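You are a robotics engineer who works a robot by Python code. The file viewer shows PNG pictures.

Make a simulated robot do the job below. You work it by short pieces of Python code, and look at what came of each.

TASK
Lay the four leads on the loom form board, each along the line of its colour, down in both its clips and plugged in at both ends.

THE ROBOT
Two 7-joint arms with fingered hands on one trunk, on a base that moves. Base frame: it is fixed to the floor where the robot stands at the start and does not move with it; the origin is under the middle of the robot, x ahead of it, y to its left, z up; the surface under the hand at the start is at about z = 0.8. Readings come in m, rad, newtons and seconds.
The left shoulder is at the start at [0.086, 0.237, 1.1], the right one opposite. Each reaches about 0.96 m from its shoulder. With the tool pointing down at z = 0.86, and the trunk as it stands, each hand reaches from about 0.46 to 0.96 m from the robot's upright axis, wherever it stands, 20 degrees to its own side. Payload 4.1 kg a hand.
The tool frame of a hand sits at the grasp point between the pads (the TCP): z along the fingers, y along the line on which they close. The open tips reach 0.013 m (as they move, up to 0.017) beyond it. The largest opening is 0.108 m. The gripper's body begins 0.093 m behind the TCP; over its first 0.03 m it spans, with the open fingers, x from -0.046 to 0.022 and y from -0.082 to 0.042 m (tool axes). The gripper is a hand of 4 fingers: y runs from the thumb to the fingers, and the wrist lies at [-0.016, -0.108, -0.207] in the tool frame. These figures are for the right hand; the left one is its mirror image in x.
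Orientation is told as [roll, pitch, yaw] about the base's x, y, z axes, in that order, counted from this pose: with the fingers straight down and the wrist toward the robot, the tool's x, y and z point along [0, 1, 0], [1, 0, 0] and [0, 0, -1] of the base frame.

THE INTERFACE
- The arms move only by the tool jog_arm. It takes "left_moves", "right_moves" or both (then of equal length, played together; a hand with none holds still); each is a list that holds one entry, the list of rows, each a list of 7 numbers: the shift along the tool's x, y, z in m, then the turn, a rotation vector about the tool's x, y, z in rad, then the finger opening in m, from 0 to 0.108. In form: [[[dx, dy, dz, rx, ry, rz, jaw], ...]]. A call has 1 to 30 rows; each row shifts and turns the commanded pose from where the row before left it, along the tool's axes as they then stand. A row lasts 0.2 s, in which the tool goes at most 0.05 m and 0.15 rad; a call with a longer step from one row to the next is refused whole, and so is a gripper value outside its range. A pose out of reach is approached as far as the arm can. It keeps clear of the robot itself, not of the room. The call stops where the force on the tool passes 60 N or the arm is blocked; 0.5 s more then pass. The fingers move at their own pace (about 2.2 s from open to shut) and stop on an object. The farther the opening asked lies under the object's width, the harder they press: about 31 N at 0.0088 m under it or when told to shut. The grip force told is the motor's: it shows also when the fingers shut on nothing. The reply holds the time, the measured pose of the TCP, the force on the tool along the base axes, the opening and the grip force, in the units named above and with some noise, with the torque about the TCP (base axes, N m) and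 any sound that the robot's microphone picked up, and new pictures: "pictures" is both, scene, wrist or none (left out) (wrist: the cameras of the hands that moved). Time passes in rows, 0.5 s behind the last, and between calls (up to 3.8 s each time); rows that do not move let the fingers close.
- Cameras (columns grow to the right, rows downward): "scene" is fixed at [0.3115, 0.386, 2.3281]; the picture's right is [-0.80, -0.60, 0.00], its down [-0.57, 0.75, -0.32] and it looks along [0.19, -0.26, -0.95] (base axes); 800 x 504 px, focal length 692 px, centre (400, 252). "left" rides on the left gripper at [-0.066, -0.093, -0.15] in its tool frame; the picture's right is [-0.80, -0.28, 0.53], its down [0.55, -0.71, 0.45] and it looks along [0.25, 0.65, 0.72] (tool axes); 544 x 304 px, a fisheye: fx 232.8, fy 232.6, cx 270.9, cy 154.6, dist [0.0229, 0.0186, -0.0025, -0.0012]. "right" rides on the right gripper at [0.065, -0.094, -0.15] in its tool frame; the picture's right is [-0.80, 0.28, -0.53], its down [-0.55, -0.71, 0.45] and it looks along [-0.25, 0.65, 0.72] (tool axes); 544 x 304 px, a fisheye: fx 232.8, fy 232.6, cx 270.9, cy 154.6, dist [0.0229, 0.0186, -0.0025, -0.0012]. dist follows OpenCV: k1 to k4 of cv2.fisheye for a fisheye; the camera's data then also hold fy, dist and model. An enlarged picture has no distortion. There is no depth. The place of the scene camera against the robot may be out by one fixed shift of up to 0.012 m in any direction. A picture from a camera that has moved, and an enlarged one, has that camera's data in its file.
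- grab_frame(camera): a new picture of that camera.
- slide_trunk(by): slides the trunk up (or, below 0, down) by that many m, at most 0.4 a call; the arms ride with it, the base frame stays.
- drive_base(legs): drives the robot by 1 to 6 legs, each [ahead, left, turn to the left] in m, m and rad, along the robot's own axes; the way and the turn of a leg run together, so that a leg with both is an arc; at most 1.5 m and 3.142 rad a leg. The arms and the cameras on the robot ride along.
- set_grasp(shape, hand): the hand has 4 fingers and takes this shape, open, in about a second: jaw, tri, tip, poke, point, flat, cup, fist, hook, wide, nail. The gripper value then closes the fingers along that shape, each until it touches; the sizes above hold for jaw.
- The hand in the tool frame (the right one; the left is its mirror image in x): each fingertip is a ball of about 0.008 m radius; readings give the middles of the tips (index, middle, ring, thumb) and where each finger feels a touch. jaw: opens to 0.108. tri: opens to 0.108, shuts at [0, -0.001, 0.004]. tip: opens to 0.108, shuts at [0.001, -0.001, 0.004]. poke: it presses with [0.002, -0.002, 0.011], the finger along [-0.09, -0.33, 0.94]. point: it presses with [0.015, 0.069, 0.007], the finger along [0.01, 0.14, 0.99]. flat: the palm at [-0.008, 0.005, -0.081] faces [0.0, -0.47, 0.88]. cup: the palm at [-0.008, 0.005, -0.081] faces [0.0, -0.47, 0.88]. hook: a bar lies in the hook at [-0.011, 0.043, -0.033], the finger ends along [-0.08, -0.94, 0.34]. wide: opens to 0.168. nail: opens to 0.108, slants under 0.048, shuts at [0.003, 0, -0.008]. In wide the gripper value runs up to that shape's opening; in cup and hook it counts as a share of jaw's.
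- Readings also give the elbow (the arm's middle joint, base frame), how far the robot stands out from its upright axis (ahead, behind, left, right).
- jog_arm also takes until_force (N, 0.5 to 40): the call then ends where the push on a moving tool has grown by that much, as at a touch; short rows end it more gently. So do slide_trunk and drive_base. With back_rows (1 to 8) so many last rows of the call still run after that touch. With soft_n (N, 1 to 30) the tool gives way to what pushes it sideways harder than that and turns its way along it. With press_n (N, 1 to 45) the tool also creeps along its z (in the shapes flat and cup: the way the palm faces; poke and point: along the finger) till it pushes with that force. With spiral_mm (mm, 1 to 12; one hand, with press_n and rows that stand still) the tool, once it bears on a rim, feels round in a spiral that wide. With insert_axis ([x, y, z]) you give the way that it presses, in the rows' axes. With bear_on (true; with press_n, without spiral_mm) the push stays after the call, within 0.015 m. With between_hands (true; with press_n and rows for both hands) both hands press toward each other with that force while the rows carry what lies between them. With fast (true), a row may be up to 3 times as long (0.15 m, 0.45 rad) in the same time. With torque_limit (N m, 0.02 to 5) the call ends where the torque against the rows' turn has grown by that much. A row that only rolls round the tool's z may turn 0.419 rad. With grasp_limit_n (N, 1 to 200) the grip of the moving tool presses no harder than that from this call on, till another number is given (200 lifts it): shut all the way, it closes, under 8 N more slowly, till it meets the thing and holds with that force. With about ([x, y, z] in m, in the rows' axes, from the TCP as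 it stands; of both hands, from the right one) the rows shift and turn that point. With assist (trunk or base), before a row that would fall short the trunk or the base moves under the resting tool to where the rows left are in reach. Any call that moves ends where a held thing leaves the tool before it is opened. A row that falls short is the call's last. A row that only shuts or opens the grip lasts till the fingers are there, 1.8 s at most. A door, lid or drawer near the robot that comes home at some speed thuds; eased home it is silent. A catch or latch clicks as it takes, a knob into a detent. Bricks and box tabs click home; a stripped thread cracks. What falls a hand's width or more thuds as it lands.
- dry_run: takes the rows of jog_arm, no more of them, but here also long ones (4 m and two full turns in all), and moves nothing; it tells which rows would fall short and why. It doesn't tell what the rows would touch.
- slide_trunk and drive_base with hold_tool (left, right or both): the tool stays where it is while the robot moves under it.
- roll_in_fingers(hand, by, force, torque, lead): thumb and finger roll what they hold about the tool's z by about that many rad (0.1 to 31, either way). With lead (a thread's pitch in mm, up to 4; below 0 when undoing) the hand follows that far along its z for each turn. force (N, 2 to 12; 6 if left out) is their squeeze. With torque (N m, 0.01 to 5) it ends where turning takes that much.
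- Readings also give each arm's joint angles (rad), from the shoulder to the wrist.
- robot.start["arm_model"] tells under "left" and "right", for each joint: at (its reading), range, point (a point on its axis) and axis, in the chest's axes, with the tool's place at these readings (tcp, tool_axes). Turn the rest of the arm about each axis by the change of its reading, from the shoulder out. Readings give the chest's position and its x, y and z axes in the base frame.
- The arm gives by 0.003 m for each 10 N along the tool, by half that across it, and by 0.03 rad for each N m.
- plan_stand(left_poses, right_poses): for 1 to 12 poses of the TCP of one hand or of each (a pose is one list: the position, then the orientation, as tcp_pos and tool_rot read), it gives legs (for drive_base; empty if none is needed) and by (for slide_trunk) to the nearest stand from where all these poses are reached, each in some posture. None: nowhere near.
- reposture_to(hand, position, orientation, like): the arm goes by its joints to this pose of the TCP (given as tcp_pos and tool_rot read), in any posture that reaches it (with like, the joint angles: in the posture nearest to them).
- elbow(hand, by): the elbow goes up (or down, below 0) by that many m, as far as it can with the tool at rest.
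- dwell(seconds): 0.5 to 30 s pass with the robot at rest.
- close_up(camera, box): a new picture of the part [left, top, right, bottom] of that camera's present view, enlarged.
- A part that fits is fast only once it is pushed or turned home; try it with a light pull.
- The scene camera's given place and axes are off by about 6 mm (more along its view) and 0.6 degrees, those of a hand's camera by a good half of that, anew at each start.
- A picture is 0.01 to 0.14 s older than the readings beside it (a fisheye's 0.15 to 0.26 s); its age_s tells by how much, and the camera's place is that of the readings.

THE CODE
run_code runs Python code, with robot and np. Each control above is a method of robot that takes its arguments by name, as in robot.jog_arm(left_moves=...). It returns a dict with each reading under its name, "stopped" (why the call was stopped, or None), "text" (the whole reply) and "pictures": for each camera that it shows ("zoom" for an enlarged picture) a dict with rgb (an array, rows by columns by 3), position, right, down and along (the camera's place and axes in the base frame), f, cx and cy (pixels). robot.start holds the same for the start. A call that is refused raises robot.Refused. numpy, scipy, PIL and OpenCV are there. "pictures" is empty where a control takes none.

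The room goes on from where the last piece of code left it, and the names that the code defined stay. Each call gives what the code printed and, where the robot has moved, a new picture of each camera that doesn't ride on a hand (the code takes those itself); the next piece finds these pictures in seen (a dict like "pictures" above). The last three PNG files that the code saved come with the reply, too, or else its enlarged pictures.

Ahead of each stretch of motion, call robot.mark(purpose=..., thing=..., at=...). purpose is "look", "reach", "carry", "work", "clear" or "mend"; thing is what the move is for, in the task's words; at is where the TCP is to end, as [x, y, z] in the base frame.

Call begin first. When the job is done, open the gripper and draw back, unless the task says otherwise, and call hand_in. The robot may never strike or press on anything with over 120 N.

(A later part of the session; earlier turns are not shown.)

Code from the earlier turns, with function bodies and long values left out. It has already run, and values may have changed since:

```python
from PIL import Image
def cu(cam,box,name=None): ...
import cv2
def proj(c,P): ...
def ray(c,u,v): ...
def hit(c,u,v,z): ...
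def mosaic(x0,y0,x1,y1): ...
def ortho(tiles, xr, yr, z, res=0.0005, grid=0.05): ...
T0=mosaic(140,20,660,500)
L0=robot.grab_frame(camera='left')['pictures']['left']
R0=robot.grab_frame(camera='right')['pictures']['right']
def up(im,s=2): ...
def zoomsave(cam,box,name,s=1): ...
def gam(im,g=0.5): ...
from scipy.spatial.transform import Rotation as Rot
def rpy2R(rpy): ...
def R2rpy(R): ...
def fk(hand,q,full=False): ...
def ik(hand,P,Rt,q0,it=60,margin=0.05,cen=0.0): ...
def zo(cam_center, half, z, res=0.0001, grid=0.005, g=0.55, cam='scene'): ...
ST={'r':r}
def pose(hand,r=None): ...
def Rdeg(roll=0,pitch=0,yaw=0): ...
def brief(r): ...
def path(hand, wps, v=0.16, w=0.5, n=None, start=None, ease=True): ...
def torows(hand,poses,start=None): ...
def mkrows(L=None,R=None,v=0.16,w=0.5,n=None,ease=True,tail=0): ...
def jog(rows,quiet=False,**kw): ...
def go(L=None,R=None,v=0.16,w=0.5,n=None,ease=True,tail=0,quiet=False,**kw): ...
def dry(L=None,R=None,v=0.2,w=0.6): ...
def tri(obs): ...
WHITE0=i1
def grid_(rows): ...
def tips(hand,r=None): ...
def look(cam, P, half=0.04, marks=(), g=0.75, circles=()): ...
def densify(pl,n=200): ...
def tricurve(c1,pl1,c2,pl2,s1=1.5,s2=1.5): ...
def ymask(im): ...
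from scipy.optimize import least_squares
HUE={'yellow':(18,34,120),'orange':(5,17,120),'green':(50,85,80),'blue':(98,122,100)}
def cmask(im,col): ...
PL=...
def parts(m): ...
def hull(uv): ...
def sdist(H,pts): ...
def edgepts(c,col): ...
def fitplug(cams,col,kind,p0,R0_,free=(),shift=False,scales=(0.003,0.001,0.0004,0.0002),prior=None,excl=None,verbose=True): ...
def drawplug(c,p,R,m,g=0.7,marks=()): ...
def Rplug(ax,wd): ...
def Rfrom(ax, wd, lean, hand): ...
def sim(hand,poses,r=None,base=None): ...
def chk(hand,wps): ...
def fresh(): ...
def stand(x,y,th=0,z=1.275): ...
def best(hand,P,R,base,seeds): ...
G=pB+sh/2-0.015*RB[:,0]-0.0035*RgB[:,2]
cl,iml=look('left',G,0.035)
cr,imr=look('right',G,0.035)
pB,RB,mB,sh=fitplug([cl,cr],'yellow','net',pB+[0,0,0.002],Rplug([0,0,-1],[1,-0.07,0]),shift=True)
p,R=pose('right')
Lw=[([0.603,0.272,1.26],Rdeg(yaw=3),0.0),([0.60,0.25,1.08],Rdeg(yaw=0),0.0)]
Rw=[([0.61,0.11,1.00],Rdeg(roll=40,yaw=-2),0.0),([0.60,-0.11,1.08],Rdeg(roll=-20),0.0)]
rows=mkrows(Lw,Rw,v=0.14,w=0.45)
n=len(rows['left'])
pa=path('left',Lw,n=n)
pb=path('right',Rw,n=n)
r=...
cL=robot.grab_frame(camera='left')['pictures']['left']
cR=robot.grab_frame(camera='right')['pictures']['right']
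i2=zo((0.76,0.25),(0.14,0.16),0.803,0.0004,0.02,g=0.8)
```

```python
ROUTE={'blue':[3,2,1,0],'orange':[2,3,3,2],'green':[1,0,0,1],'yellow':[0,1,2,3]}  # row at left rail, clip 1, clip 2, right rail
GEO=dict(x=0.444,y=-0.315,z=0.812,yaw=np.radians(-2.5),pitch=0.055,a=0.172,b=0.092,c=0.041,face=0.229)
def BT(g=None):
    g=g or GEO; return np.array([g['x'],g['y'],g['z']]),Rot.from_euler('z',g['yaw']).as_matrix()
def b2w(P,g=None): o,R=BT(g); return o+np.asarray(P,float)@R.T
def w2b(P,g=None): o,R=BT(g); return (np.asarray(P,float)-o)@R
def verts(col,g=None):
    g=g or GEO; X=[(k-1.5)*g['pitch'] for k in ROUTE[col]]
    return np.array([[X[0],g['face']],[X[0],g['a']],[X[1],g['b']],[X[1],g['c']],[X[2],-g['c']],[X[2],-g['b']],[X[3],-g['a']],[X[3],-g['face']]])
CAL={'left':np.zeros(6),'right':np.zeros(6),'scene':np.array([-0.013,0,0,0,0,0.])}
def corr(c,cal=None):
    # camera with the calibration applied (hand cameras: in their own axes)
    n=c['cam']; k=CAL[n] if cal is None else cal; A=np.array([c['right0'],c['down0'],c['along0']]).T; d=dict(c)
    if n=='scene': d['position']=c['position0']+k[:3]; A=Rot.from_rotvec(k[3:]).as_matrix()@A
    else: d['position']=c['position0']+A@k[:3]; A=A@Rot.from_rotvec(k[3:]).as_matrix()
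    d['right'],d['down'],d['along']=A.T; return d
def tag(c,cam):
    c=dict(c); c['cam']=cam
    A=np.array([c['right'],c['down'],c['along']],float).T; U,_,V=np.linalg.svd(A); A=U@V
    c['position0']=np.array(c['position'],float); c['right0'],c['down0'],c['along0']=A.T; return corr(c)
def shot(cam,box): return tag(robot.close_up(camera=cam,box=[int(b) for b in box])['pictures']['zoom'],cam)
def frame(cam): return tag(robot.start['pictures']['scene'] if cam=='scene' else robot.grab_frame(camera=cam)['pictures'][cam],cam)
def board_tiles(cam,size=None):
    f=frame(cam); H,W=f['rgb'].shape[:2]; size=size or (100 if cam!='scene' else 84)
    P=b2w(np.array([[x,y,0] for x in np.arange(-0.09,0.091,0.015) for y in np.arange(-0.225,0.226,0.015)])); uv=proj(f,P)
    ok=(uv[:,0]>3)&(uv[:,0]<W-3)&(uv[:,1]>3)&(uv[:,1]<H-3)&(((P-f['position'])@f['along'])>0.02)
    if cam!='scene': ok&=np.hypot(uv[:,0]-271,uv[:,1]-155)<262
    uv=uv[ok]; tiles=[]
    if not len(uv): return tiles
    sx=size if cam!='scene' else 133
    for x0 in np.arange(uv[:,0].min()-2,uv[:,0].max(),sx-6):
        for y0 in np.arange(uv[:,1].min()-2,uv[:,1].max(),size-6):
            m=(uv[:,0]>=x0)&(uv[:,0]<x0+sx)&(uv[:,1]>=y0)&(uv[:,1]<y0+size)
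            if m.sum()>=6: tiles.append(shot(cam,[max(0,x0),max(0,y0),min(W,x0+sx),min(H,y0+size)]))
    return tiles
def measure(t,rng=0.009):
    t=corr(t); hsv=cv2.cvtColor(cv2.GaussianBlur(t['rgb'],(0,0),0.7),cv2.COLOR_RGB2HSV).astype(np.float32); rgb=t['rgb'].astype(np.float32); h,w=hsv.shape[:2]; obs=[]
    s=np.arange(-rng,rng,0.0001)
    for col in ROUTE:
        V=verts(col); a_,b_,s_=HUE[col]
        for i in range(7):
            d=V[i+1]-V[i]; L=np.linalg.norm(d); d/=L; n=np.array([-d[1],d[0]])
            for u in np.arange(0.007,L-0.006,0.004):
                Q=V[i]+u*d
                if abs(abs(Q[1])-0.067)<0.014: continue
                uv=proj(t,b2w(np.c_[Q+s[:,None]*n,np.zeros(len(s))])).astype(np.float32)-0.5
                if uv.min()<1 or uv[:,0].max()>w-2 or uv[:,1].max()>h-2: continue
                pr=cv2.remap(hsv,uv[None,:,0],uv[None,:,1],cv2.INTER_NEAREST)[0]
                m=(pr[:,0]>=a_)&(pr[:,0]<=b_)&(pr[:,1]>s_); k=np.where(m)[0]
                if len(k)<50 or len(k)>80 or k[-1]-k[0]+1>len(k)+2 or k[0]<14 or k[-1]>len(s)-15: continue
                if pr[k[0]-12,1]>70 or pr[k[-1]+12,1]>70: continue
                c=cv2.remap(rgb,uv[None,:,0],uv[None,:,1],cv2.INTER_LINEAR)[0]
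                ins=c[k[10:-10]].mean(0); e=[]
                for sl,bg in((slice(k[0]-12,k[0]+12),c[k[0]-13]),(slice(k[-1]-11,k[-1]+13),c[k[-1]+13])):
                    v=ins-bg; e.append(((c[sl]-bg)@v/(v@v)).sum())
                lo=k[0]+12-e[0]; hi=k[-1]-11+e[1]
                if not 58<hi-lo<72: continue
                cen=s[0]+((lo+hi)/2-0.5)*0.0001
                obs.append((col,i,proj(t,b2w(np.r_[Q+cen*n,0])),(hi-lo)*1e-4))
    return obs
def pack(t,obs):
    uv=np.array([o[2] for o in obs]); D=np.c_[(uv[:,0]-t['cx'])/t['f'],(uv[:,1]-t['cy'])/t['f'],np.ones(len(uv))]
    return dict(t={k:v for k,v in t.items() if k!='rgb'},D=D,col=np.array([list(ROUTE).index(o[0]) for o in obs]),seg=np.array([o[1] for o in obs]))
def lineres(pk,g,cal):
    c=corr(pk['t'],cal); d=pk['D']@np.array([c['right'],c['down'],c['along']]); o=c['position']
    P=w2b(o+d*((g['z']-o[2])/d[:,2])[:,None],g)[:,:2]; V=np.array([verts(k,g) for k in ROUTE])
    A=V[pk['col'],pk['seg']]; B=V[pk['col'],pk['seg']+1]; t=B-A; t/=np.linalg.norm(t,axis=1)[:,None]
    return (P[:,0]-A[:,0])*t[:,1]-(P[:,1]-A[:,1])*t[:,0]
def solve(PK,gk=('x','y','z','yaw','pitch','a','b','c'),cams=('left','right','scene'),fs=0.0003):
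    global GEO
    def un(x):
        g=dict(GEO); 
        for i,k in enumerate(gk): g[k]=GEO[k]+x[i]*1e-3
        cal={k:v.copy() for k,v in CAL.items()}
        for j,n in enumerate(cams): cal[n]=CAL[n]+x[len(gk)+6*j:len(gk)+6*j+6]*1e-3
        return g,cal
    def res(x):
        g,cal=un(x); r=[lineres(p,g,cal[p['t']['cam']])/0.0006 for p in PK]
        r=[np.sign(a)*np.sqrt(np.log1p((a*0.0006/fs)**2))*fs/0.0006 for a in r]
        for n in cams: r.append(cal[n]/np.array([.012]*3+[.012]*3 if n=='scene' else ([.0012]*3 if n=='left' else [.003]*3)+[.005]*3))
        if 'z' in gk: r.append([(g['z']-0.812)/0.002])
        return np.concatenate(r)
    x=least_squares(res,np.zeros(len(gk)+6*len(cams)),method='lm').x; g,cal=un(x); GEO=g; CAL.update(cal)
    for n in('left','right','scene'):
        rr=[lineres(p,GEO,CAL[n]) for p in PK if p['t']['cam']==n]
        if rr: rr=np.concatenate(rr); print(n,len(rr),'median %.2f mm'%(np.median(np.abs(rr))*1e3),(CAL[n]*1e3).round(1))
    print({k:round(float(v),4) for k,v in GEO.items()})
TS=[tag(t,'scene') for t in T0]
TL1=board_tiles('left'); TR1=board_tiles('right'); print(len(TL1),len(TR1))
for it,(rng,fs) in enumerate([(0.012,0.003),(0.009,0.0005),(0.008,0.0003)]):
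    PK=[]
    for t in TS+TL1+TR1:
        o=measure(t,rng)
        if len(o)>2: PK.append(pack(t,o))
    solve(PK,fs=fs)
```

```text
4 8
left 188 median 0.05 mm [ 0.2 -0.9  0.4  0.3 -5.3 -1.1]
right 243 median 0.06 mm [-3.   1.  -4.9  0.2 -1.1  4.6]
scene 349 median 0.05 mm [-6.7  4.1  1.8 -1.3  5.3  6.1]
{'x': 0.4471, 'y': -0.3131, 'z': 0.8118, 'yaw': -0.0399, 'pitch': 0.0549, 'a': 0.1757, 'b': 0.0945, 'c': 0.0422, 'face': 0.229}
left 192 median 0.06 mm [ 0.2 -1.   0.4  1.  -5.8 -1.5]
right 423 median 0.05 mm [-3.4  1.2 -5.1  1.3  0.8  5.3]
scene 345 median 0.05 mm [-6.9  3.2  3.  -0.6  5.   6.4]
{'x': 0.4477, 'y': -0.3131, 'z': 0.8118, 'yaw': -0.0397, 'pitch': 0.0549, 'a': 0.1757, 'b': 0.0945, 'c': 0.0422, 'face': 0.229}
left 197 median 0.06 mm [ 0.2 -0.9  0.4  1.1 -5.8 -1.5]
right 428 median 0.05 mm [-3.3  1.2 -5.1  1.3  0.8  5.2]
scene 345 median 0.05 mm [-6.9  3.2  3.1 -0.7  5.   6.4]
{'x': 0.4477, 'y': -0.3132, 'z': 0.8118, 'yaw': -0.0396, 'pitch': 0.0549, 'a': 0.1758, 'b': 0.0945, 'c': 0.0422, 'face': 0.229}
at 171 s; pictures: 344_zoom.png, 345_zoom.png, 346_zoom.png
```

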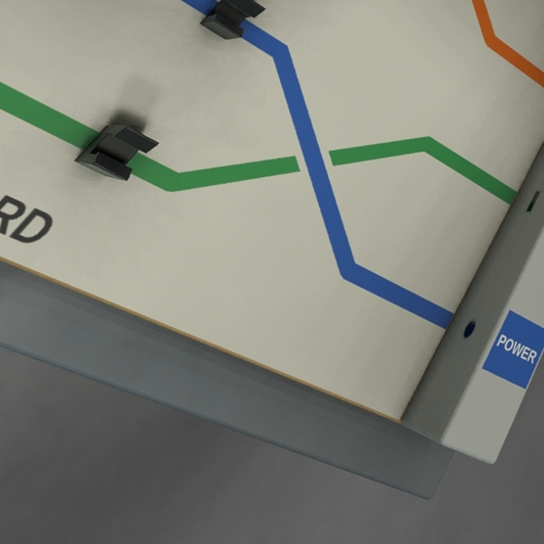

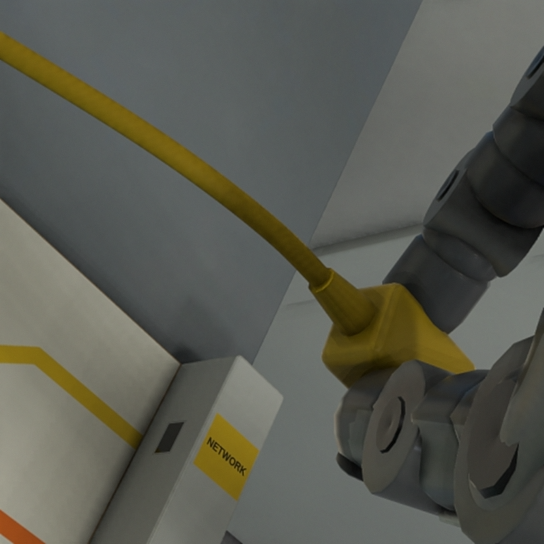

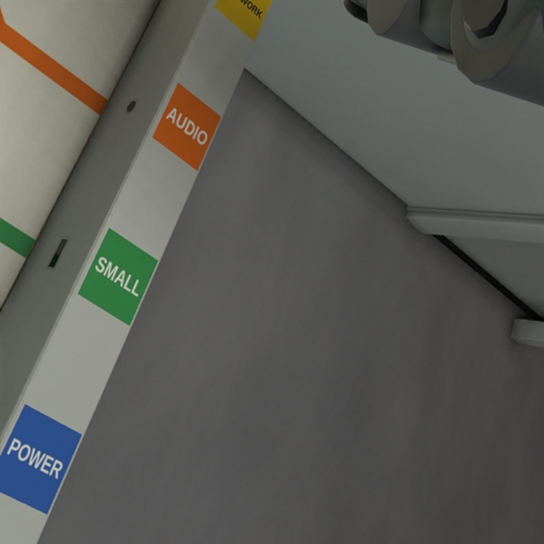

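```python
def plane(tiles,o,eu,ev,ur,vr,res=0.0002,grid=0.005,g=0.7,frame_=None):
    # rectify on the plane o+u*eu+v*ev (board frame); picture right = u, up = v
    us=np.arange(ur[0],ur[1],res)+res/2; vs=np.arange(vr[1],vr[0],-res)-res/2
    U,V=np.meshgrid(us,vs); P=b2w(np.array(o,float)+U[...,None]*np.array(eu,float)+V[...,None]*np.array(ev,float))
    out=np.zeros(U.shape+(3,),np.uint8)
    for t in tiles:
        t=corr(t); uv=(proj(t,P)-0.5).astype(np.float32); h,w=t['rgb'].shape[:2]
        m=(uv[...,0]>=0)&(uv[...,0]<w-1)&(uv[...,1]>=0)&(uv[...,1]<h-1)&(((P-t['position'])@t['along'])>0)
        if m.any(): out[m]=cv2.remap(gam(t['rgb'],g),uv[...,0],uv[...,1],cv2.INTER_CUBIC)[m]
    if grid:
        o2=out.copy(); k=max(1,int(round(45*res/grid)))
        for a in range(int(np.ceil(ur[0]/grid)),int(ur[1]/grid)+1):
            j=int(round((a*grid-ur[0])/res)); cv2.line(o2,(j,0),(j,out.shape[0]),(255,255,255),1)
            if a%k==0: cv2.putText(out,'%g'%round(a*grid*1e3,1),(j+2,12),0,0.4,(255,0,255),1)
        for a in range(int(np.ceil(vr[0]/grid)),int(vr[1]/grid)+1):
            i=int(round((vr[1]-a*grid)/res)); cv2.line(o2,(0,i),(out.shape[1],i),(255,255,255),1)
            if a%k==0: cv2.putText(out,'%g'%round(a*grid*1e3,1),(2,i-2),0,0.4,(255,0,255),1)
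        out=cv2.addWeighted(out,0.82,o2,0.18,0)
    return out
def at(cam,P,half=0.03):
    f=frame(cam); P=np.array(P,float); uv=proj(f,P); s=f['f']*half/np.linalg.norm(P-f['position']); H,W=f['rgb'].shape[:2]
    return shot(cam,[max(0,uv[0]-s),max(0,uv[1]-s),min(W,uv[0]+s+1),min(H,uv[1]+s+1)])
F=0.2335
ims=[plane(T,[0,-F,0],[1,0,0],[0,0,1],(-0.125,0.125),(-0.008,0.042),0.00017) for T in (TS,TR1,TL1)]
ims.append(plane(TR1,[0,F,0],[1,0,0],[0,0,1],(-0.125,0.125),(-0.008,0.042),0.00017))
Image.fromarray(np.vstack(ims)).save('a.png')
cs=[]
for col in ('yellow','orange','green','blue'):
    row=[]
    for k,Y in((1,0.068),(2,-0.068)):
        P=b2w([(ROUTE[col][k]-1.5)*0.055,Y,0.012]); c=at('right',P,0.018); row.append(cv2.resize(gam(c['rgb'],0.5),(380,380)))
    cs.append(row)
grid_([cs[0]+cs[1],cs[2]+cs[3]]).save('b.png')
```

```text
at 171 s; pictures: a.png, b.png
```

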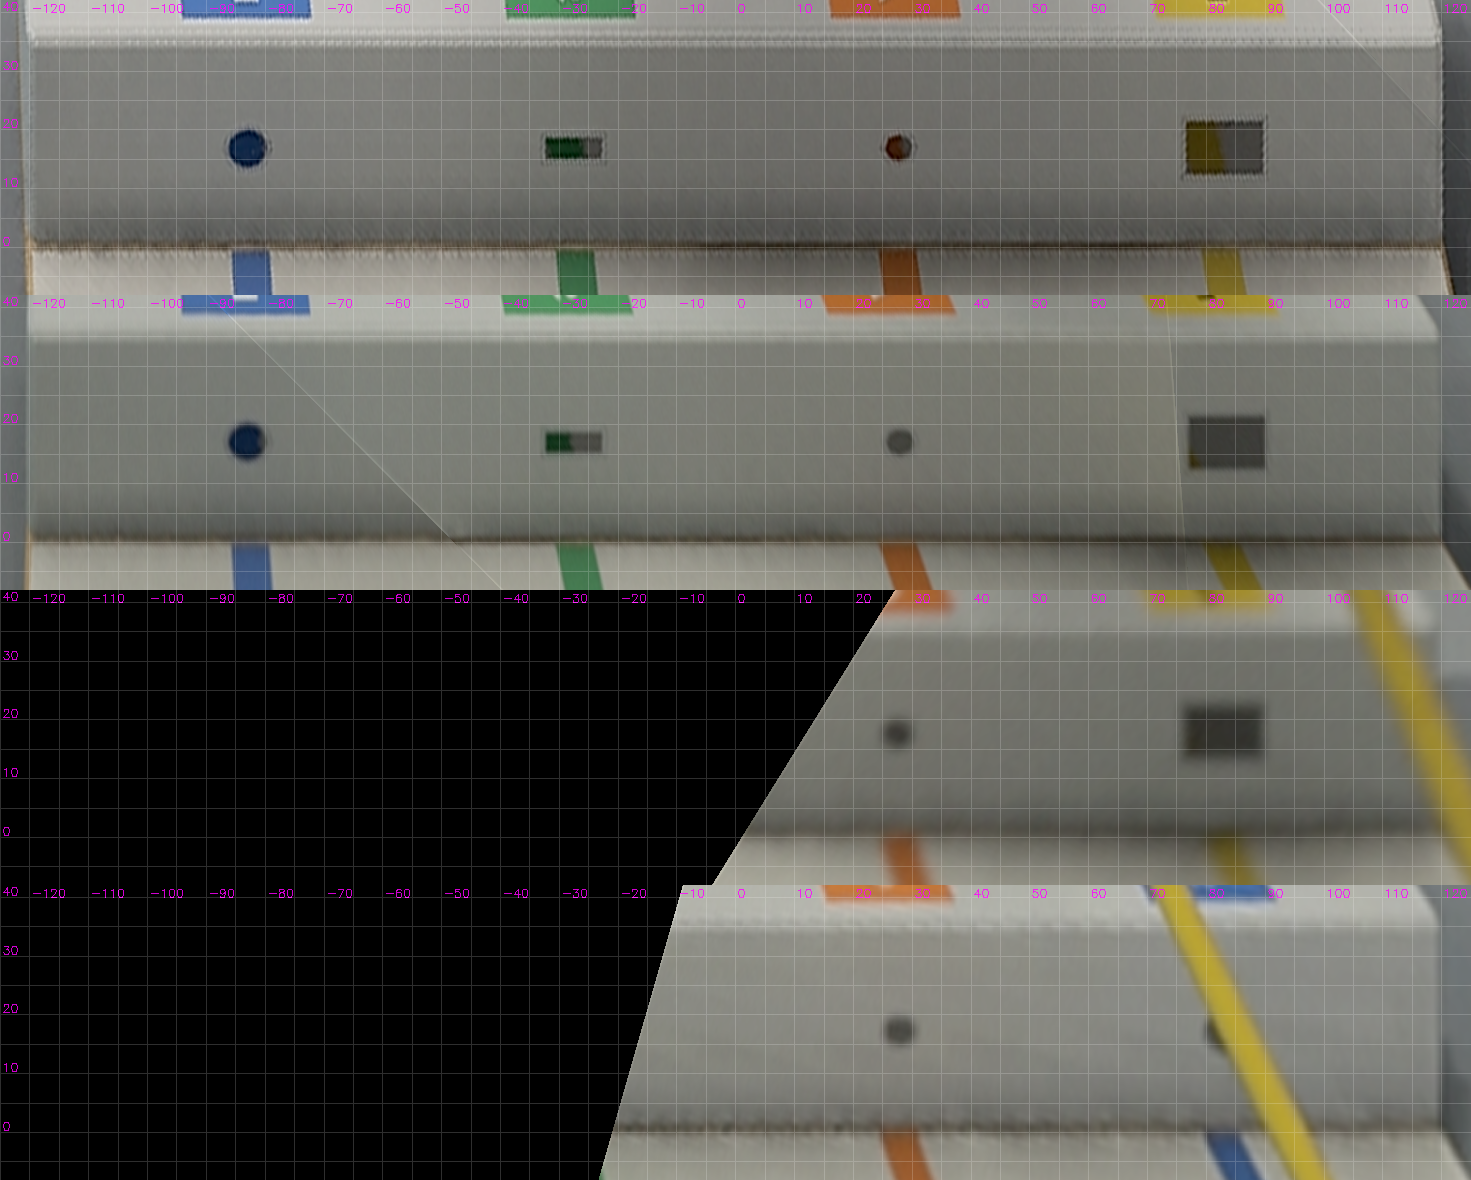

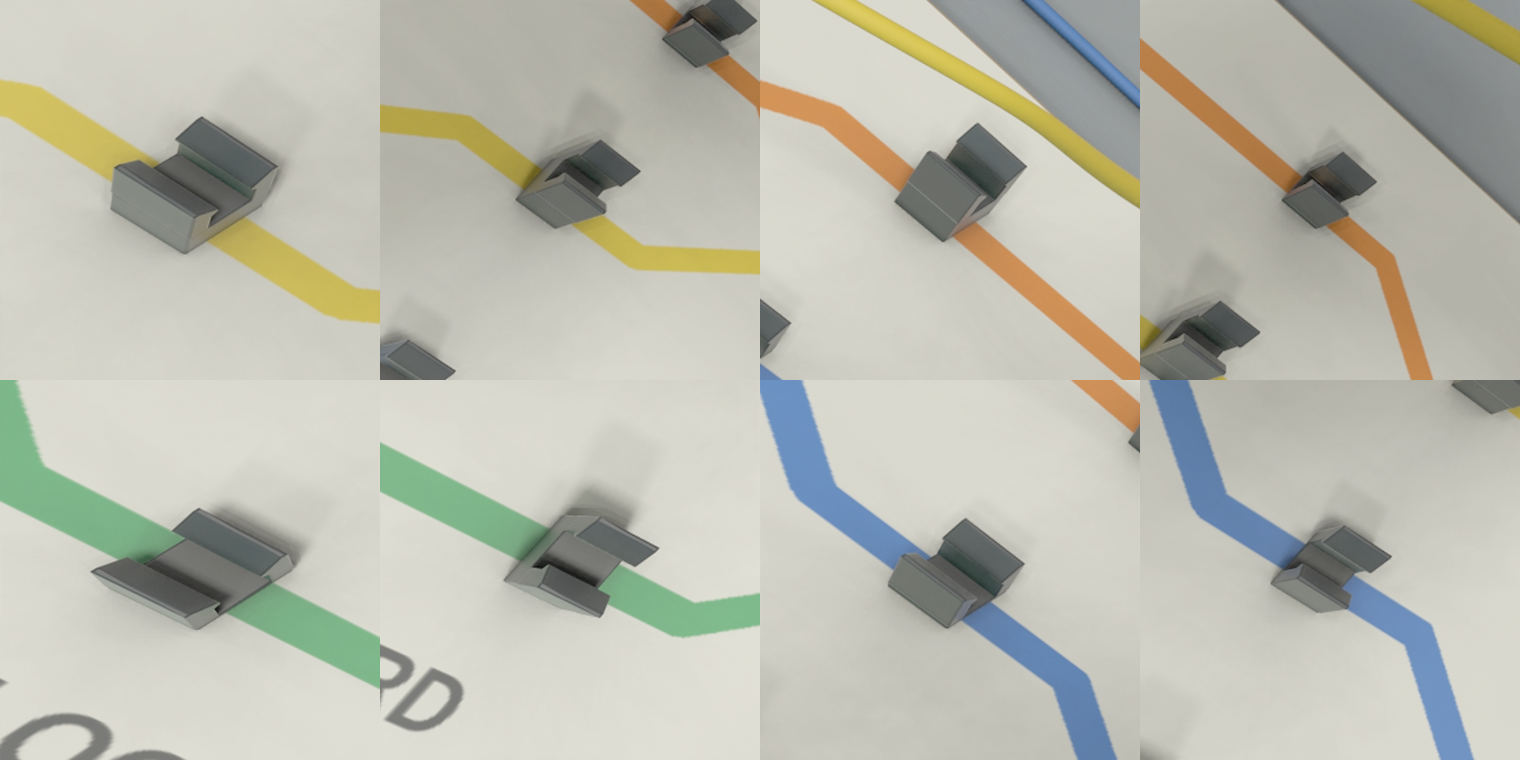

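```python
GEO['face']=0.2337
ims=[]
for Y,k in((0.0684,1),(-0.0684,2)):
    row=[]
    for col in ('yellow','orange','green','blue'):
        X=(ROUTE[col][k]-1.5)*GEO['pitch']
        row.append(plane(TS,[X,Y+0.006,0],[1,0,0],[0,0,1],(-0.012,0.012),(-0.003,0.034),0.00008,0.005,g=0.45))
    ims.append(row)
grid_(ims).save('a.png')
def plug_in_tool(hand,p,R):
    tp,Rt=tcp_from_cam(hand); return Rt.T@(p-tp),Rt.T@R
MOUNT={}
for h,c in(('left',L0),('right',R0)):
    p0_,R0__=pose(h,robot.start); A=np.array([c['right'],c['down'],c['along']]).T; MOUNT[h]=(R0__.T@(np.array(c['position'])-p0_),R0__.T@A)
def tcp_from_cam(hand,c=None):
    c=c or frame(hand); A=np.array([c['right0'],c['down0'],c['along0']]).T; R=A@MOUNT[hand][1].T; U,_,V=np.linalg.svd(R); R=U@V
    return c['position0']-R@MOUNT[hand][0],R
print(tcp_from_cam('left')[0],pose('left')[0],tcp_from_cam('right')[0],pose('right')[0])
pl,Rl=pose('left')
cA=at('left',pl,0.03)
pA,RA,mA,_=fitplug([cA],'yellow','net',pl+Rl@[0.014,0,0.006],Rplug(Rl[:,0],Rl[:,1]),prior=lambda p,R:np.array([(Rl[:,1]@(p-0.015*R[:,0]-pl)-0.0003)/0.0003]))
print(Rl.T@(pA-pl),(Rl.T@RA).round(3))
pr,Rr=pose('right'); cB=at('right',pr,0.03)
pB,RB,mB,_=fitplug([cB],'yellow','net',pr+Rr@[-0.015,0,0.011],Rplug(Rr@[-0.908,0.027,0.419],Rr[:,1]),prior=lambda p,R:np.array([(Rr[:,1]@(p-0.015*R[:,0]-pr)+0.0003)/0.0003]))
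print(Rr.T@(pB-pr),(Rr.T@RB).round(3))
up(np.hstack([drawplug(cA,pA,RA,mA),drawplug(cB,pB,RB,mB)]),1.4).save('b.png')
```

```text
[ 0.43634868 -0.05163047  1.07952971] [ 0.4369 -0.0538  1.0812] [ 0.43798648 -0.41436501  1.0790869 ] [ 0.4376 -0.4141  1.0781]
plug front [ 0.4375 -0.039   1.0774] axis [0.04  0.995 0.096] width dir [ 0.997 -0.033 -0.075] {} shift [0. 0. 0.] [(185, 0.14)]
[0.01483504 0.0006944  0.00381605] [[ 0.995 -0.038  0.097]
 [ 0.045  0.997 -0.067]
 [-0.094  0.071  0.993]]
plug front [ 0.4374 -0.4321  1.0719] axis [ 0.003 -0.998 -0.061] width dir [ 1.     0.005 -0.028] {} shift [0. 0. 0.] [(173, 0.08)]
[-0.01481069 -0.00013309  0.01199012] [[-0.918  0.017 -0.396]
 [ 0.005  1.     0.03 ]
 [ 0.396  0.025 -0.918]]
at 171 s; pictures: a.png, b.png
```

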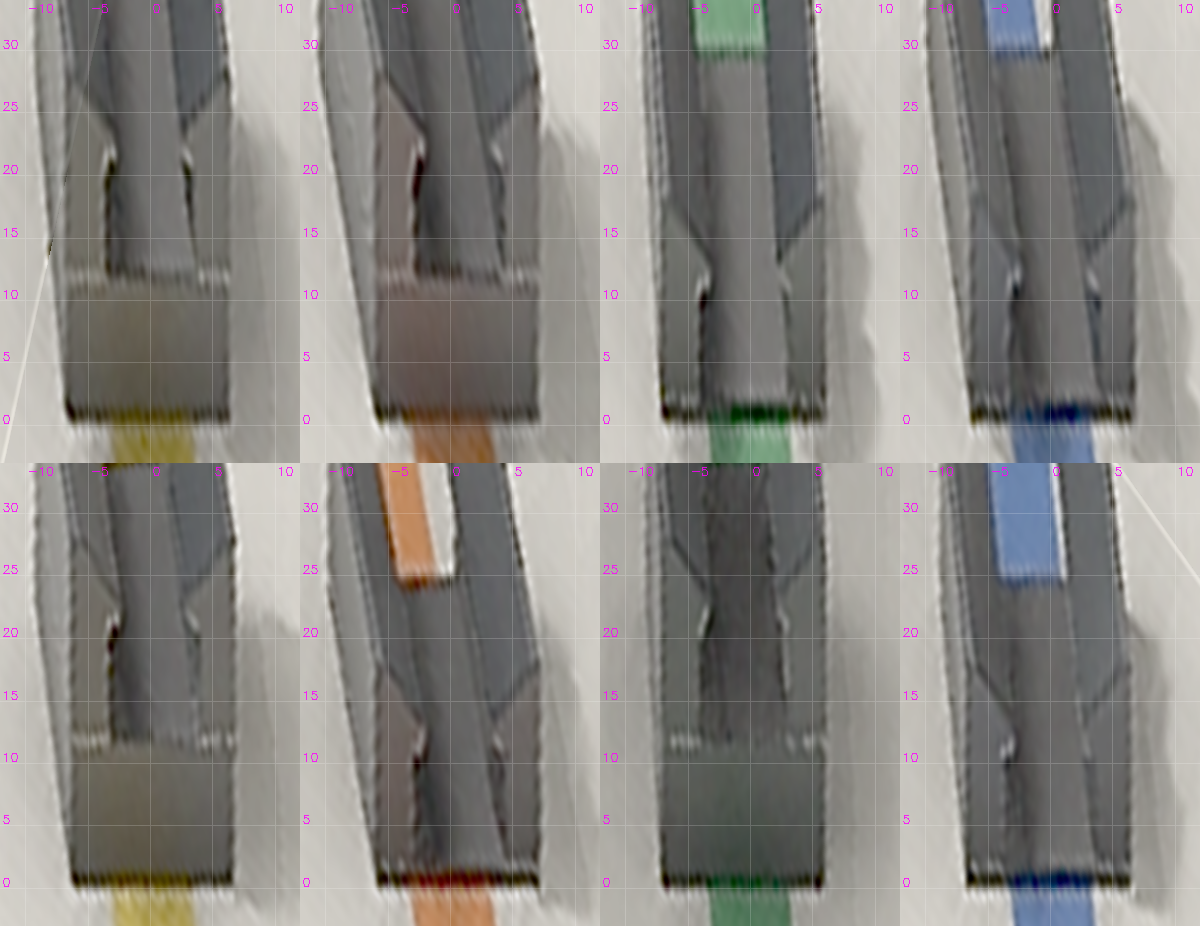

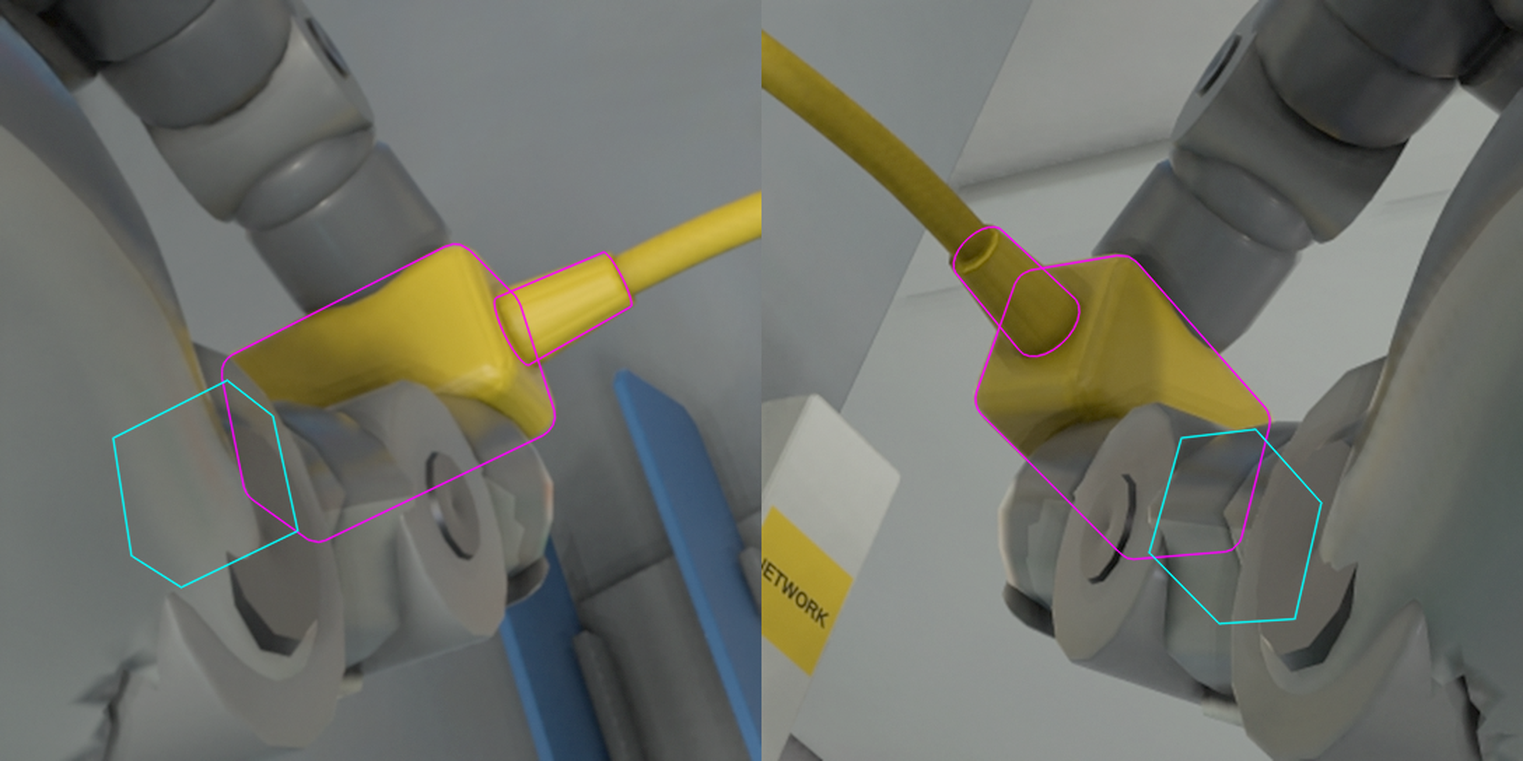

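```python
def camat(hand,p,R):
    f=dict(L0 if hand=='left' else R0); A=R@MOUNT[hand][1]; f['position']=p+R@MOUNT[hand][0]; f['right'],f['down'],f['along']=A.T; return f
def sock(col,side):
    k=ROUTE[col][0 if side=='left' else 3]; s=1 if side=='left' else -1; o,Rb=BT()
    return b2w([(k-1.5)*GEO['pitch'],s*GEO['face'],0.017]),Rplug(Rb@[0,s,0],Rb@[1,0,0])
def tool_for(pt,Rt,p,Rp):
    R=Rp@Rt.T; return p-R@pt,R
GRIP={'left':(Rl.T@(pA-pl)+Rl.T@(pl-tcp_from_cam('left',cA)[0]),Rl.T@RA),'right':(Rr.T@(pB-tcp_from_cam('right',cB)[0]),Rr.T@RB)}
print(GRIP)
S,RS=sock('yellow','left'); print(S)
pT,RT=tool_for(*GRIP['left'],S-RS[:,0]*(0.012+0.008),RS); print(pT,np.degrees(R2rpy(RT)))
for P,rp in [((0.03,-0.08,0.22),(0,0,25)),((0.03,-0.08,0.20),(10,0,25)),((0.03,-0.10,0.18),(10,0,35)),((0.02,-0.10,0.18),(20,0,20)),((0.02,-0.10,0.18),(0,0,40))]:
    p=b2w(P); f=camat('right',p,Rdeg(*rp)); print(P,rp,proj(f,S).round(),w2b(f['position']).round(3),np.linalg.norm(p-pT).round(3)); chk('right',[(p,Rdeg(*rp),0)])
chk('left',[(pT,RT,0)])
```

```text
{'left': (array([0.01266781, 0.00122818, 0.0021371 ]), array([[ 0.994588  , -0.03849828,  0.09650175],
       [ 0.045067  ,  0.99674544, -0.06683936],
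       [-0.09361448,  0.07082667,  0.99308605]])), 'right': (array([-0.01422671, -0.00052109,  0.01282797]), array([[-0.9180445 ,  0.01655125, -0.39613173],
       [ 0.00525329,  0.99954835,  0.02958871],
       [ 0.39644255,  0.02508275, -0.91771682]]))}
[ 0.37464674 -0.07638891  0.82880933]
[ 0.37247316 -0.10878275  0.83207203] [-5.55021162 -3.83247042  0.31714813]
(0.03, -0.08, 0.22) (0, 0, 25) [ 53. 104.] [-0.083 -0.064  0.37 ] 0.363
right min elbow z 1.247 max err 0.0000 min margin 0.27 q [ 1.2   0.9  -1.07  1.74 -2.07  1.11 -2.45]
(0.03, -0.08, 0.2) (10, 0, 25) [ 70. 127.] [-0.07  -0.089  0.36 ] 0.352
right min elbow z 1.219 max err 0.0000 min margin 0.27 q [ 1.1   0.92 -1.03  1.68 -1.95  0.97 -2.53]
(0.03, -0.1, 0.18) (10, 0, 35) [93. 95.] [-0.067 -0.126  0.34 ] 0.359
right min elbow z 1.208 max err 0.0000 min margin 0.12 q [ 1.05  0.95 -1.04  1.6  -1.76  0.87 -2.88]
(0.02, -0.1, 0.18) (20, 0, 20) [ 77. 148.] [-0.07  -0.126  0.344] 0.356
right min elbow z 1.196 max err 0.0000 min margin 0.27 q [ 0.98  0.98 -0.99  1.68 -1.86  0.84 -2.52]
(0.02, -0.1, 0.18) (0, 0, 40) [101.  59.] [-0.093 -0.114  0.33 ] 0.356
right min elbow z 1.231 max err 0.0000 min margin 0.16 q [ 1.13  0.96 -1.12  1.69 -1.9   0.9  -2.84]
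left min elbow z 1.152 max err 0.0001 min margin 0.20 q [ 0.81  1.05 -1.61  2.12  0.02 -1.07  1.86]
at 171 s; pictures: none, as the robot has not moved
```

```python
r=robot.dwell(seconds=1.0); ST['r']=r; brief(r); print(r['chest position'],r['chest axes'],r['robot x, y, heading'])
for k in range(3): print(tcp_from_cam('left')[0].round(4),tcp_from_cam('right')[0].round(4))
TL1=board_tiles('left'); TR1=board_tiles('right')
def packs(T,rng=0.009):
    out=[]
    for t in T:
        o=measure(t,rng)
        if len(o)>2: out.append(pack(t,o))
    return out
PKS=packs(TS); PK1=packs(TL1+TR1); solve(PKS+PK1)
Image.fromarray(np.zeros((8,8,3),np.uint8)).save('a.png')
```

```text
t=171.7 stopped=None
 l p=[ 0.437  -0.0536  1.081 ] rpy=[0.2 0.2 0.3] F=[-0.4, 0.3, -0.4] w=0.0129 g=20.4 q=[ 1.35  1.35 -1.47  2.32  0.85 -1.16  1.49]
 r p=[ 0.4377 -0.4138  1.078 ] rpy=[-19.9  -0.1  -0.1] F=[0.4, 0.3, -0.5] w=0.0123 g=22.1 q=[ 1.44  0.77 -1.18  1.88 -2.25  1.78 -1.96]
  * left_touch: [[-0.0014, 0.0078, 0.0034], -, -, [-0.0008, -0.0064, 0.0034]]
  * right_touch: [[0.0005, 0.0072, 0.0048], -, -, [-0.0001, -0.0077, 0.0015]]
  * stops so far: 1
[-0.1572, -0.304, 1.2751] [[1.0, 0.0006, -0.0043], [-0.0006, 1.0, -0.0008], [0.0043, 0.0008, 1.0]] [-0.1613, -0.3027, 0.003]
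[ 0.4362 -0.0519  1.0797] [ 0.4378 -0.4145  1.0792]
[ 0.4362 -0.0519  1.0797] [ 0.4378 -0.4145  1.0792]
[ 0.4362 -0.0519  1.0797] [ 0.4378 -0.4145  1.0792]
left 198 median 0.05 mm [ 0.2 -0.9  0.5  0.2 -3.4 -2. ]
right 374 median 0.05 mm [-2.7  1.4 -4.9 -0.3 -0.6  3.3]
scene 345 median 0.05 mm [-7.4  3.5  2.9 -1.8  5.4  6.3]
{'x': 0.4465, 'y': -0.3148, 'z': 0.8119, 'yaw': -0.0397, 'pitch': 0.0549, 'a': 0.1759, 'b': 0.0946, 'c': 0.0423, 'face': 0.2337}
at 172 s; pictures: scene, a.png
```

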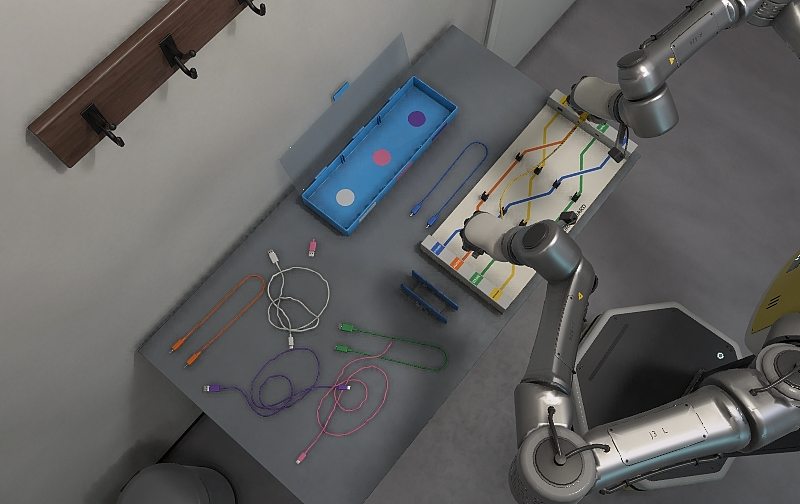

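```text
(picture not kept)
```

```python
pl,Rl=pose('left'); print(Rot.from_matrix(tcp_from_cam('left')[1]@Rl.T).as_rotvec(),Rot.from_matrix(tcp_from_cam('right')[1]@pose('right')[1].T).as_rotvec())
GRIP={'left':(Rl.T@(pA-pl),Rl.T@RA),'right':(Rr.T@(pB-pr),Rr.T@RB)}
S,RS=sock('yellow','left')
pT,RT=tool_for(*GRIP['left'],S-RS[:,0]*(0.012+0.008),RS); print(pT)
Lw=[(pT+[0.008,-0.008,0.06],RT,0.0),(pT,RT,0.0)]
Rw=[(b2w((0.03,-0.095,0.20)),Rdeg(8,0,24),0.0)]
robot.mark(purpose='carry',thing='yellow lead plug to the left NETWORK socket',at=[float(x) for x in pT])
r=go(Lw,Rw,v=0.12,w=0.45,tail=2)
def register(cam,tiles=None,show=True):
    T=tiles or board_tiles(cam,110); k0=CAL[cam].copy(); PKx=packs(T)
    def res(x):
        r=np.concatenate([lineres(p,GEO,k0+x*1e-3) for p in PKx]+[np.zeros(0)])
        return np.r_[np.sign(r)*np.sqrt(np.log1p((r/0.0003)**2))*0.0003/0.0004,x[:3]/1.5,x[3:]/4]
    x=least_squares(res,np.zeros(6),method='lm').x; k=k0+x*1e-3
    r=np.concatenate([lineres(p,GEO,k) for p in PKx]+[np.zeros(0)])
    if show: print(cam,'registered on',len(r),'pts, median %.2f'%(np.median(np.abs(r))*1e3 if len(r) else -1),x.round(1))
    return k
def survey(hand,col,kind,side,other=True,name='a.png',half=0.035,scales=(0.003,0.001,0.0004,0.0002),excl=None):
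    p,R=pose(hand); p0=p+R@GRIP[hand][0]; R0_=R@GRIP[hand][1]; cams=[]
    for cam in [hand]+([{'left':'right','right':'left'}[hand]] if other is True else list(other or [])):
        k=register(cam) if cam!='scene' else CAL['scene']; cams.append(corr(at(cam,p0-0.006*R0_[:,0],half),k))
    S,RS=sock(col,side)
    pri=(lambda pp,RR:np.array([(R[:,1]@(pp-0.015*RR[:,0]-p))/(0.003 if len(cams)>1 else 0.0005)]))
    pp,RR,m,_=fitplug(cams,col,kind,p0,R0_,scales=scales,prior=pri,excl=excl,verbose=False)
    tip=pp+RR[:,0]*m['nose'][0]; e=RS.T@(tip-S); rv=np.degrees(RS.T@Rot.from_matrix(RR@RS.T).as_rotvec())
    print('tip in socket frame (along, across, third) mm',(e*1e3).round(2),'turn deg',rv.round(1))
    GRIP[hand]=(R.T@(pp-p),R.T@RR)
    hw=[S+RS@[0,a*(m['nose'][1]/2+0.0005),b*(m['nose'][2]/2+0.0005)] for a in(-1,1) for b in(-1,1)]
    ims=[cv2.resize(drawplug(c,pp,RR,m,marks=hw),(int(c['rgb'].shape[1]*760/c['rgb'].shape[0]),760),interpolation=cv2.INTER_CUBIC) for c in cams]
    Image.fromarray(np.hstack(ims)).save(name); return pp,RR,cams
pA,RA,cams=survey('left','yellow','net','left')
```

```text
[ 0.00367077  0.00117737 -0.00069016] [ 0.00250661  0.0026952  -0.00150632]
[ 0.3717798  -0.11218736  0.83387572]
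t=176.0 stopped=None
 l p=[ 0.3735 -0.1126  0.8334] rpy=[-5.6 -3.7 -0.1] F=[-2.0, 1.4, -0.1] w=0.0129 g=20.1 q=[ 0.82  1.05 -1.62  2.13  0.02 -1.08  1.87]
 r p=[ 0.4734 -0.4117  1.0127] rpy=[ 8.1 -0.2 23.9] F=[-0.1, 0.4, -0.4] w=0.0123 g=22.2 q=[ 1.11  0.97 -1.04  1.73 -1.97  0.98 -2.5 ]
  * left_touch: [[-0.0008, 0.008, 0.003], -, -, [-0.0005, -0.0076, 0.0034]]
  * right_touch: [[0.0008, 0.0069, 0.0043], -, -, [-0.0004, -0.0082, 0.0017]]
  * left joints allow a turn about the tool's z of: [6.109, -1.571]
  * right joints allow a turn about the tool's z of: [5.76, -0.175]
  * stops so far: 1
left registered on 211 pts, median 0.04 [ 0.7 -0.7  0.7 -5.  -0.6  1.1]
right registered on 345 pts, median 0.04 [-0.7  1.5 -1.8  0.7  3.2  2.9]
tip in socket frame (along, across, third) mm [-9.57  0.55 -1.56] turn deg [ 2.8  5.6 -2.6]
at 176 s; pictures: scene, a.png
```

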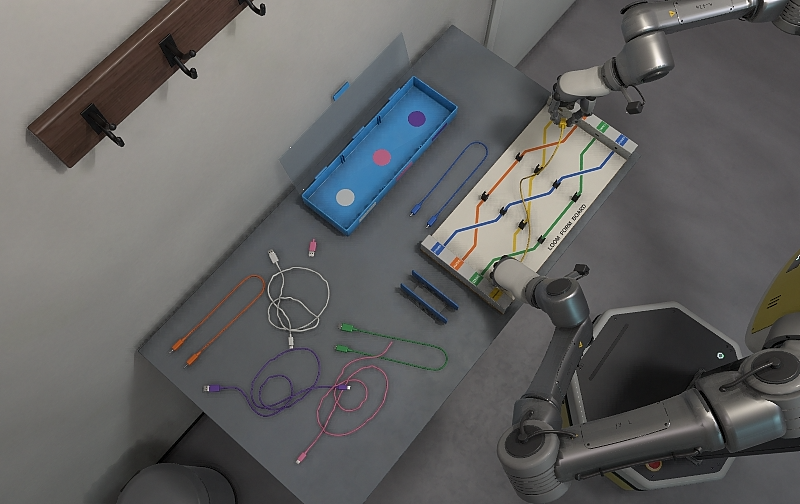

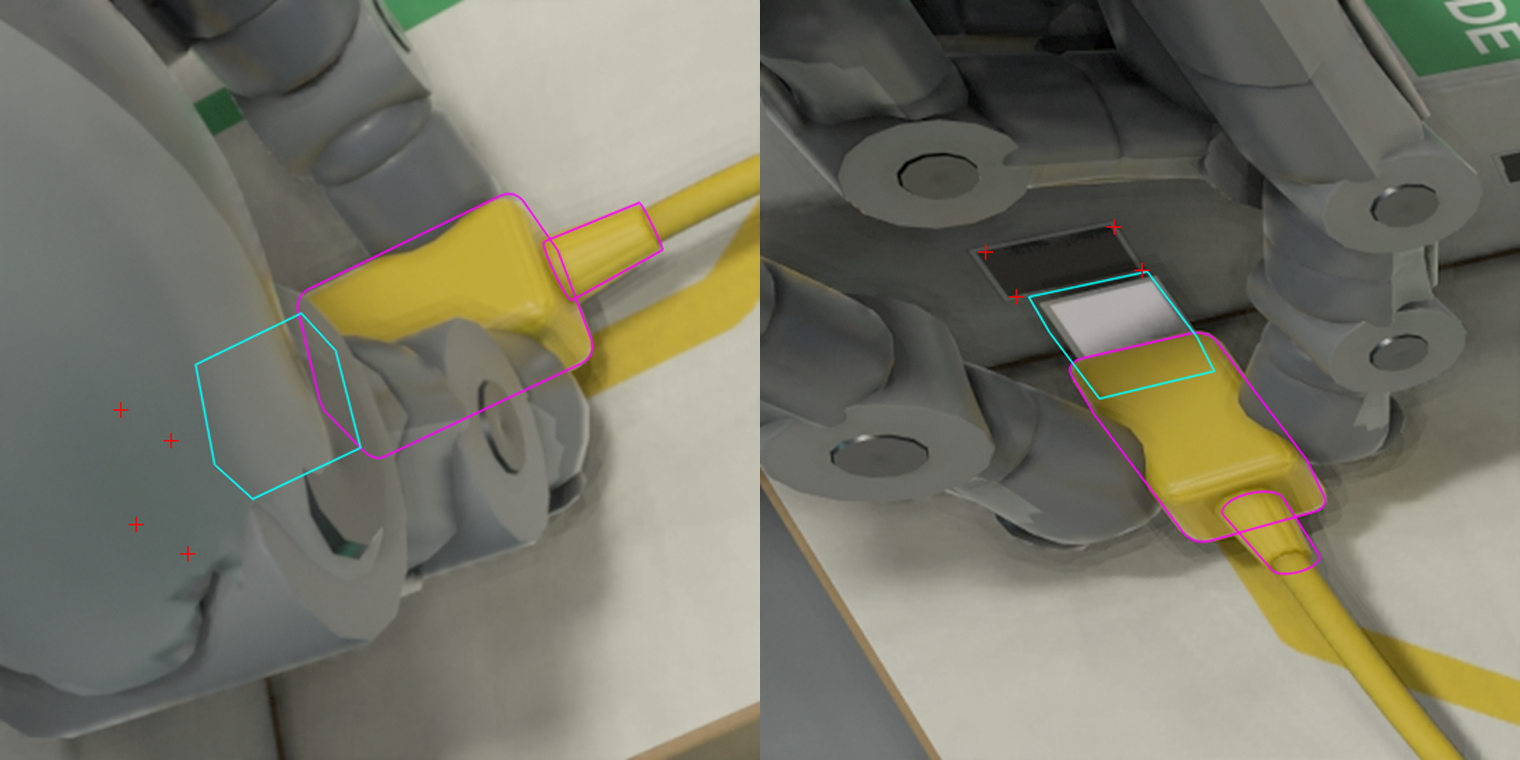

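```python
def refine(cams,kind,p,R,free=(),rng=(0.0012,0.0008,0.0005),usenose=True,prior=None,verbose=True):
    m=dict(PL[kind]); LAB=[cv2.GaussianBlur(cv2.cvtColor(c['rgb'],cv2.COLOR_RGB2LAB).astype(np.float32),(0,0),0.9) for c in cams]
    def setm(m,k,dv):
        mm=dict(m)
        if k in('nL','nW','nH'): n=list(mm['nose']); n[('nL','nW','nH').index(k)]+=dv; mm['nose']=tuple(n)
        elif k in('rL','r0','r1'): n=list(mm['rel']); n[('rL','r0','r1').index(k)]+=dv; mm['rel']=tuple(n)
        else: mm[k]+=dv
        return mm
    for rg in rng:
        OB=[]
        for c,lab in zip(cams,LAB):
            k=((p-c['position'])@c['along'])/c['f']; Hs=[hull(proj(c,p+P@R.T)) for P in parts(m)]; h,w=lab.shape[:2]; ob=[]
            rear=proj(c,p+R@[-m['L']-m['rel'][0],0,0])
            for j,H in enumerate(Hs):
                pts=[]
                if j==2 and not usenose: ob.append(np.zeros((0,2))); continue
                Hc=np.vstack([H,H[:1]]); s=np.r_[0,np.cumsum(np.linalg.norm(np.diff(Hc,axis=0),axis=1))]; u=np.arange(0,s[-1],0.0005/k)
                f=lambda t:np.c_[np.interp(t%s[-1],s,Hc[:,0]),np.interp(t%s[-1],s,Hc[:,1])]
                Q=f(u); T=f(u+1.5)-f(u-1.5); N=np.c_[T[:,1],-T[:,0]]; N/=np.linalg.norm(N,axis=1)[:,None]+1e-9; N*=np.sign(((Q-H.mean(0))*N).sum(1))[:,None]
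                ok=np.all([sdist(Hs[i],Q)*k>0.0006 for i in range(3) if i!=j],0)&(Q[:,0]>12)&(Q[:,0]<w-12)&(Q[:,1]>12)&(Q[:,1]<h-12)
                if j==1:
                    ax=rear-proj(c,p+R@[-m['L'],0,0]); ax/=np.linalg.norm(ax); ok&=np.abs(N@ax)<0.4
                ts=np.arange(-rg/k,rg/k+0.01,0.5)
                for q,n in zip(Q[ok],N[ok]):
                    uv=(q+ts[:,None]*n-0.5).astype(np.float32); pr=cv2.remap(lab,uv[None,:,0],uv[None,:,1],cv2.INTER_LINEAR)[0]
                    if j<2:
                        ch=np.hypot(pr[:,1]-128,pr[:,2]-128); g=-np.gradient(ch); thr=0.9
                    else: g=np.abs(np.gradient(pr[:,0])); thr=1.0
                    i=int(np.argmax(g))
                    if 0<i<len(g)-1 and g[i]>thr:
                        a=0.5*(g[i-1]-g[i+1])/(g[i-1]-2*g[i]+g[i+1]-1e-9); pts.append(q+(ts[i]+0.5*a)*n)
                ob.append(np.array(pts).reshape(-1,2))
            OB.append(ob)
        def model(x):
            mm=m
            for i,k in enumerate(free): mm=setm(mm,k,x[6+i]*1e-3)
            return p+x[:3]*1e-3,Rot.from_rotvec(x[3:6]*0.05).as_matrix()@R,mm
        def ds(x):
            pp,RR,mm=model(x); Ps=parts(mm)
            return [[sdist(hull(proj(c,pp+P@RR.T)),o)*((pp-c['position'])@c['along'])/c['f'] if len(o) else np.zeros(0) for P,o in zip(Ps,ob)] for c,ob in zip(cams,OB)]
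        def res(x):
            d=np.concatenate([a for b in ds(x) for a in b]); s=np.where(d<0,0.15,0.25)*rg
            ex=[x*0.05]+([prior(*model(x)[:2])] if prior else [])
            return np.concatenate([np.sign(d)*np.sqrt(np.log1p((d/s)**2))*s/(0.2*rg)]+ex)
        x=least_squares(res,np.zeros(6+len(free)),method='lm',max_nfev=200).x; D=ds(x); p,R,m=model(x)
    if verbose: print([[(len(a),round(float(np.median(np.abs(a)))*1e3,2)) if len(a) else 0 for a in b] for b in D],{k:np.round(v,4) for k,v in m.items()} if free else '')
    return p,R,m
def report(pp,RR,m,col,side):
    S,RS=sock(col,side); tip=pp+RR[:,0]*m['nose'][0]; e=BT()[1].T@(tip-S); rv=np.degrees(BT()[1].T@Rot.from_matrix(RR@RS.T).as_rotvec())
    print('tip - socket, board axes (X,Y,Z) mm',(e*1e3).round(2),'turn about X,Y,Z deg',rv.round(1)); return e
def showfit(cams,pp,RR,m,col,side,name='a.png'):
    S,RS=sock(col,side); hw=[S+RS@[0,a*(m['nose'][1]/2+0.0005),b*(m['nose'][2]/2+0.0005)] for a in(-1,1) for b in(-1,1)]
    ims=[]
    for c in cams:
        s=800/c['rgb'].shape[0]; d=dict(c); d['rgb']=cv2.resize(c['rgb'],None,fx=s,fy=s,interpolation=cv2.INTER_CUBIC)
        for k in('f','cx','cy'): d[k]=c[k]*s
        ims.append(drawplug(d,pp,RR,m,marks=hw)[:800,:900])
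    Image.fromarray(np.hstack(ims)).save(name)
p2,R2,m2=refine(cams,'net',pA,RA,free=('W','H','L','r','nL','nW','r0','r1'))
report(p2,R2,m2,'yellow','left'); showfit(cams,p2,R2,m2,'yellow','left')
def planec(c,*a,**k):
    old=CAL[c['cam']]; A=np.array([c['right0'],c['down0'],c['along0']]).T
    CAL[c['cam']]=np.r_[A.T@(c['position']-c['position0']),Rot.from_matrix(A.T@np.array([c['right'],c['down'],c['along']]).T).as_rotvec()] if c['cam']!='scene' else old
    im=plane([c],*a,**k); CAL[c['cam']]=old; return im
Image.fromarray(planec(cams[1],[-1.5*GEO['pitch'],GEO['face'],0.017],[1,0,0],[0,0,1],(-0.015,0.015),(-0.02,0.012),0.00005,0.002,g=0.5)).save('b.png')
```

```text
[[(58, 0.04), (35, 0.02), (6, 0.09)], [(98, 0.04), (21, 0.05), (69, 0.02)]] {'L': np.float64(0.0263), 'W': np.float64(0.015), 'H': np.float64(0.0134), 'r': np.float64(0.0027), 'nose': array([0.0109, 0.0118, 0.008 ]), 'rel': array([0.01  , 0.0036, 0.0023])}
tip - socket, board axes (X,Y,Z) mm [ 1.34 -9.14 -0.41] turn about X,Y,Z deg [ 2.4 -1.3  0.9]
at 176 s; pictures: a.png, b.png
```

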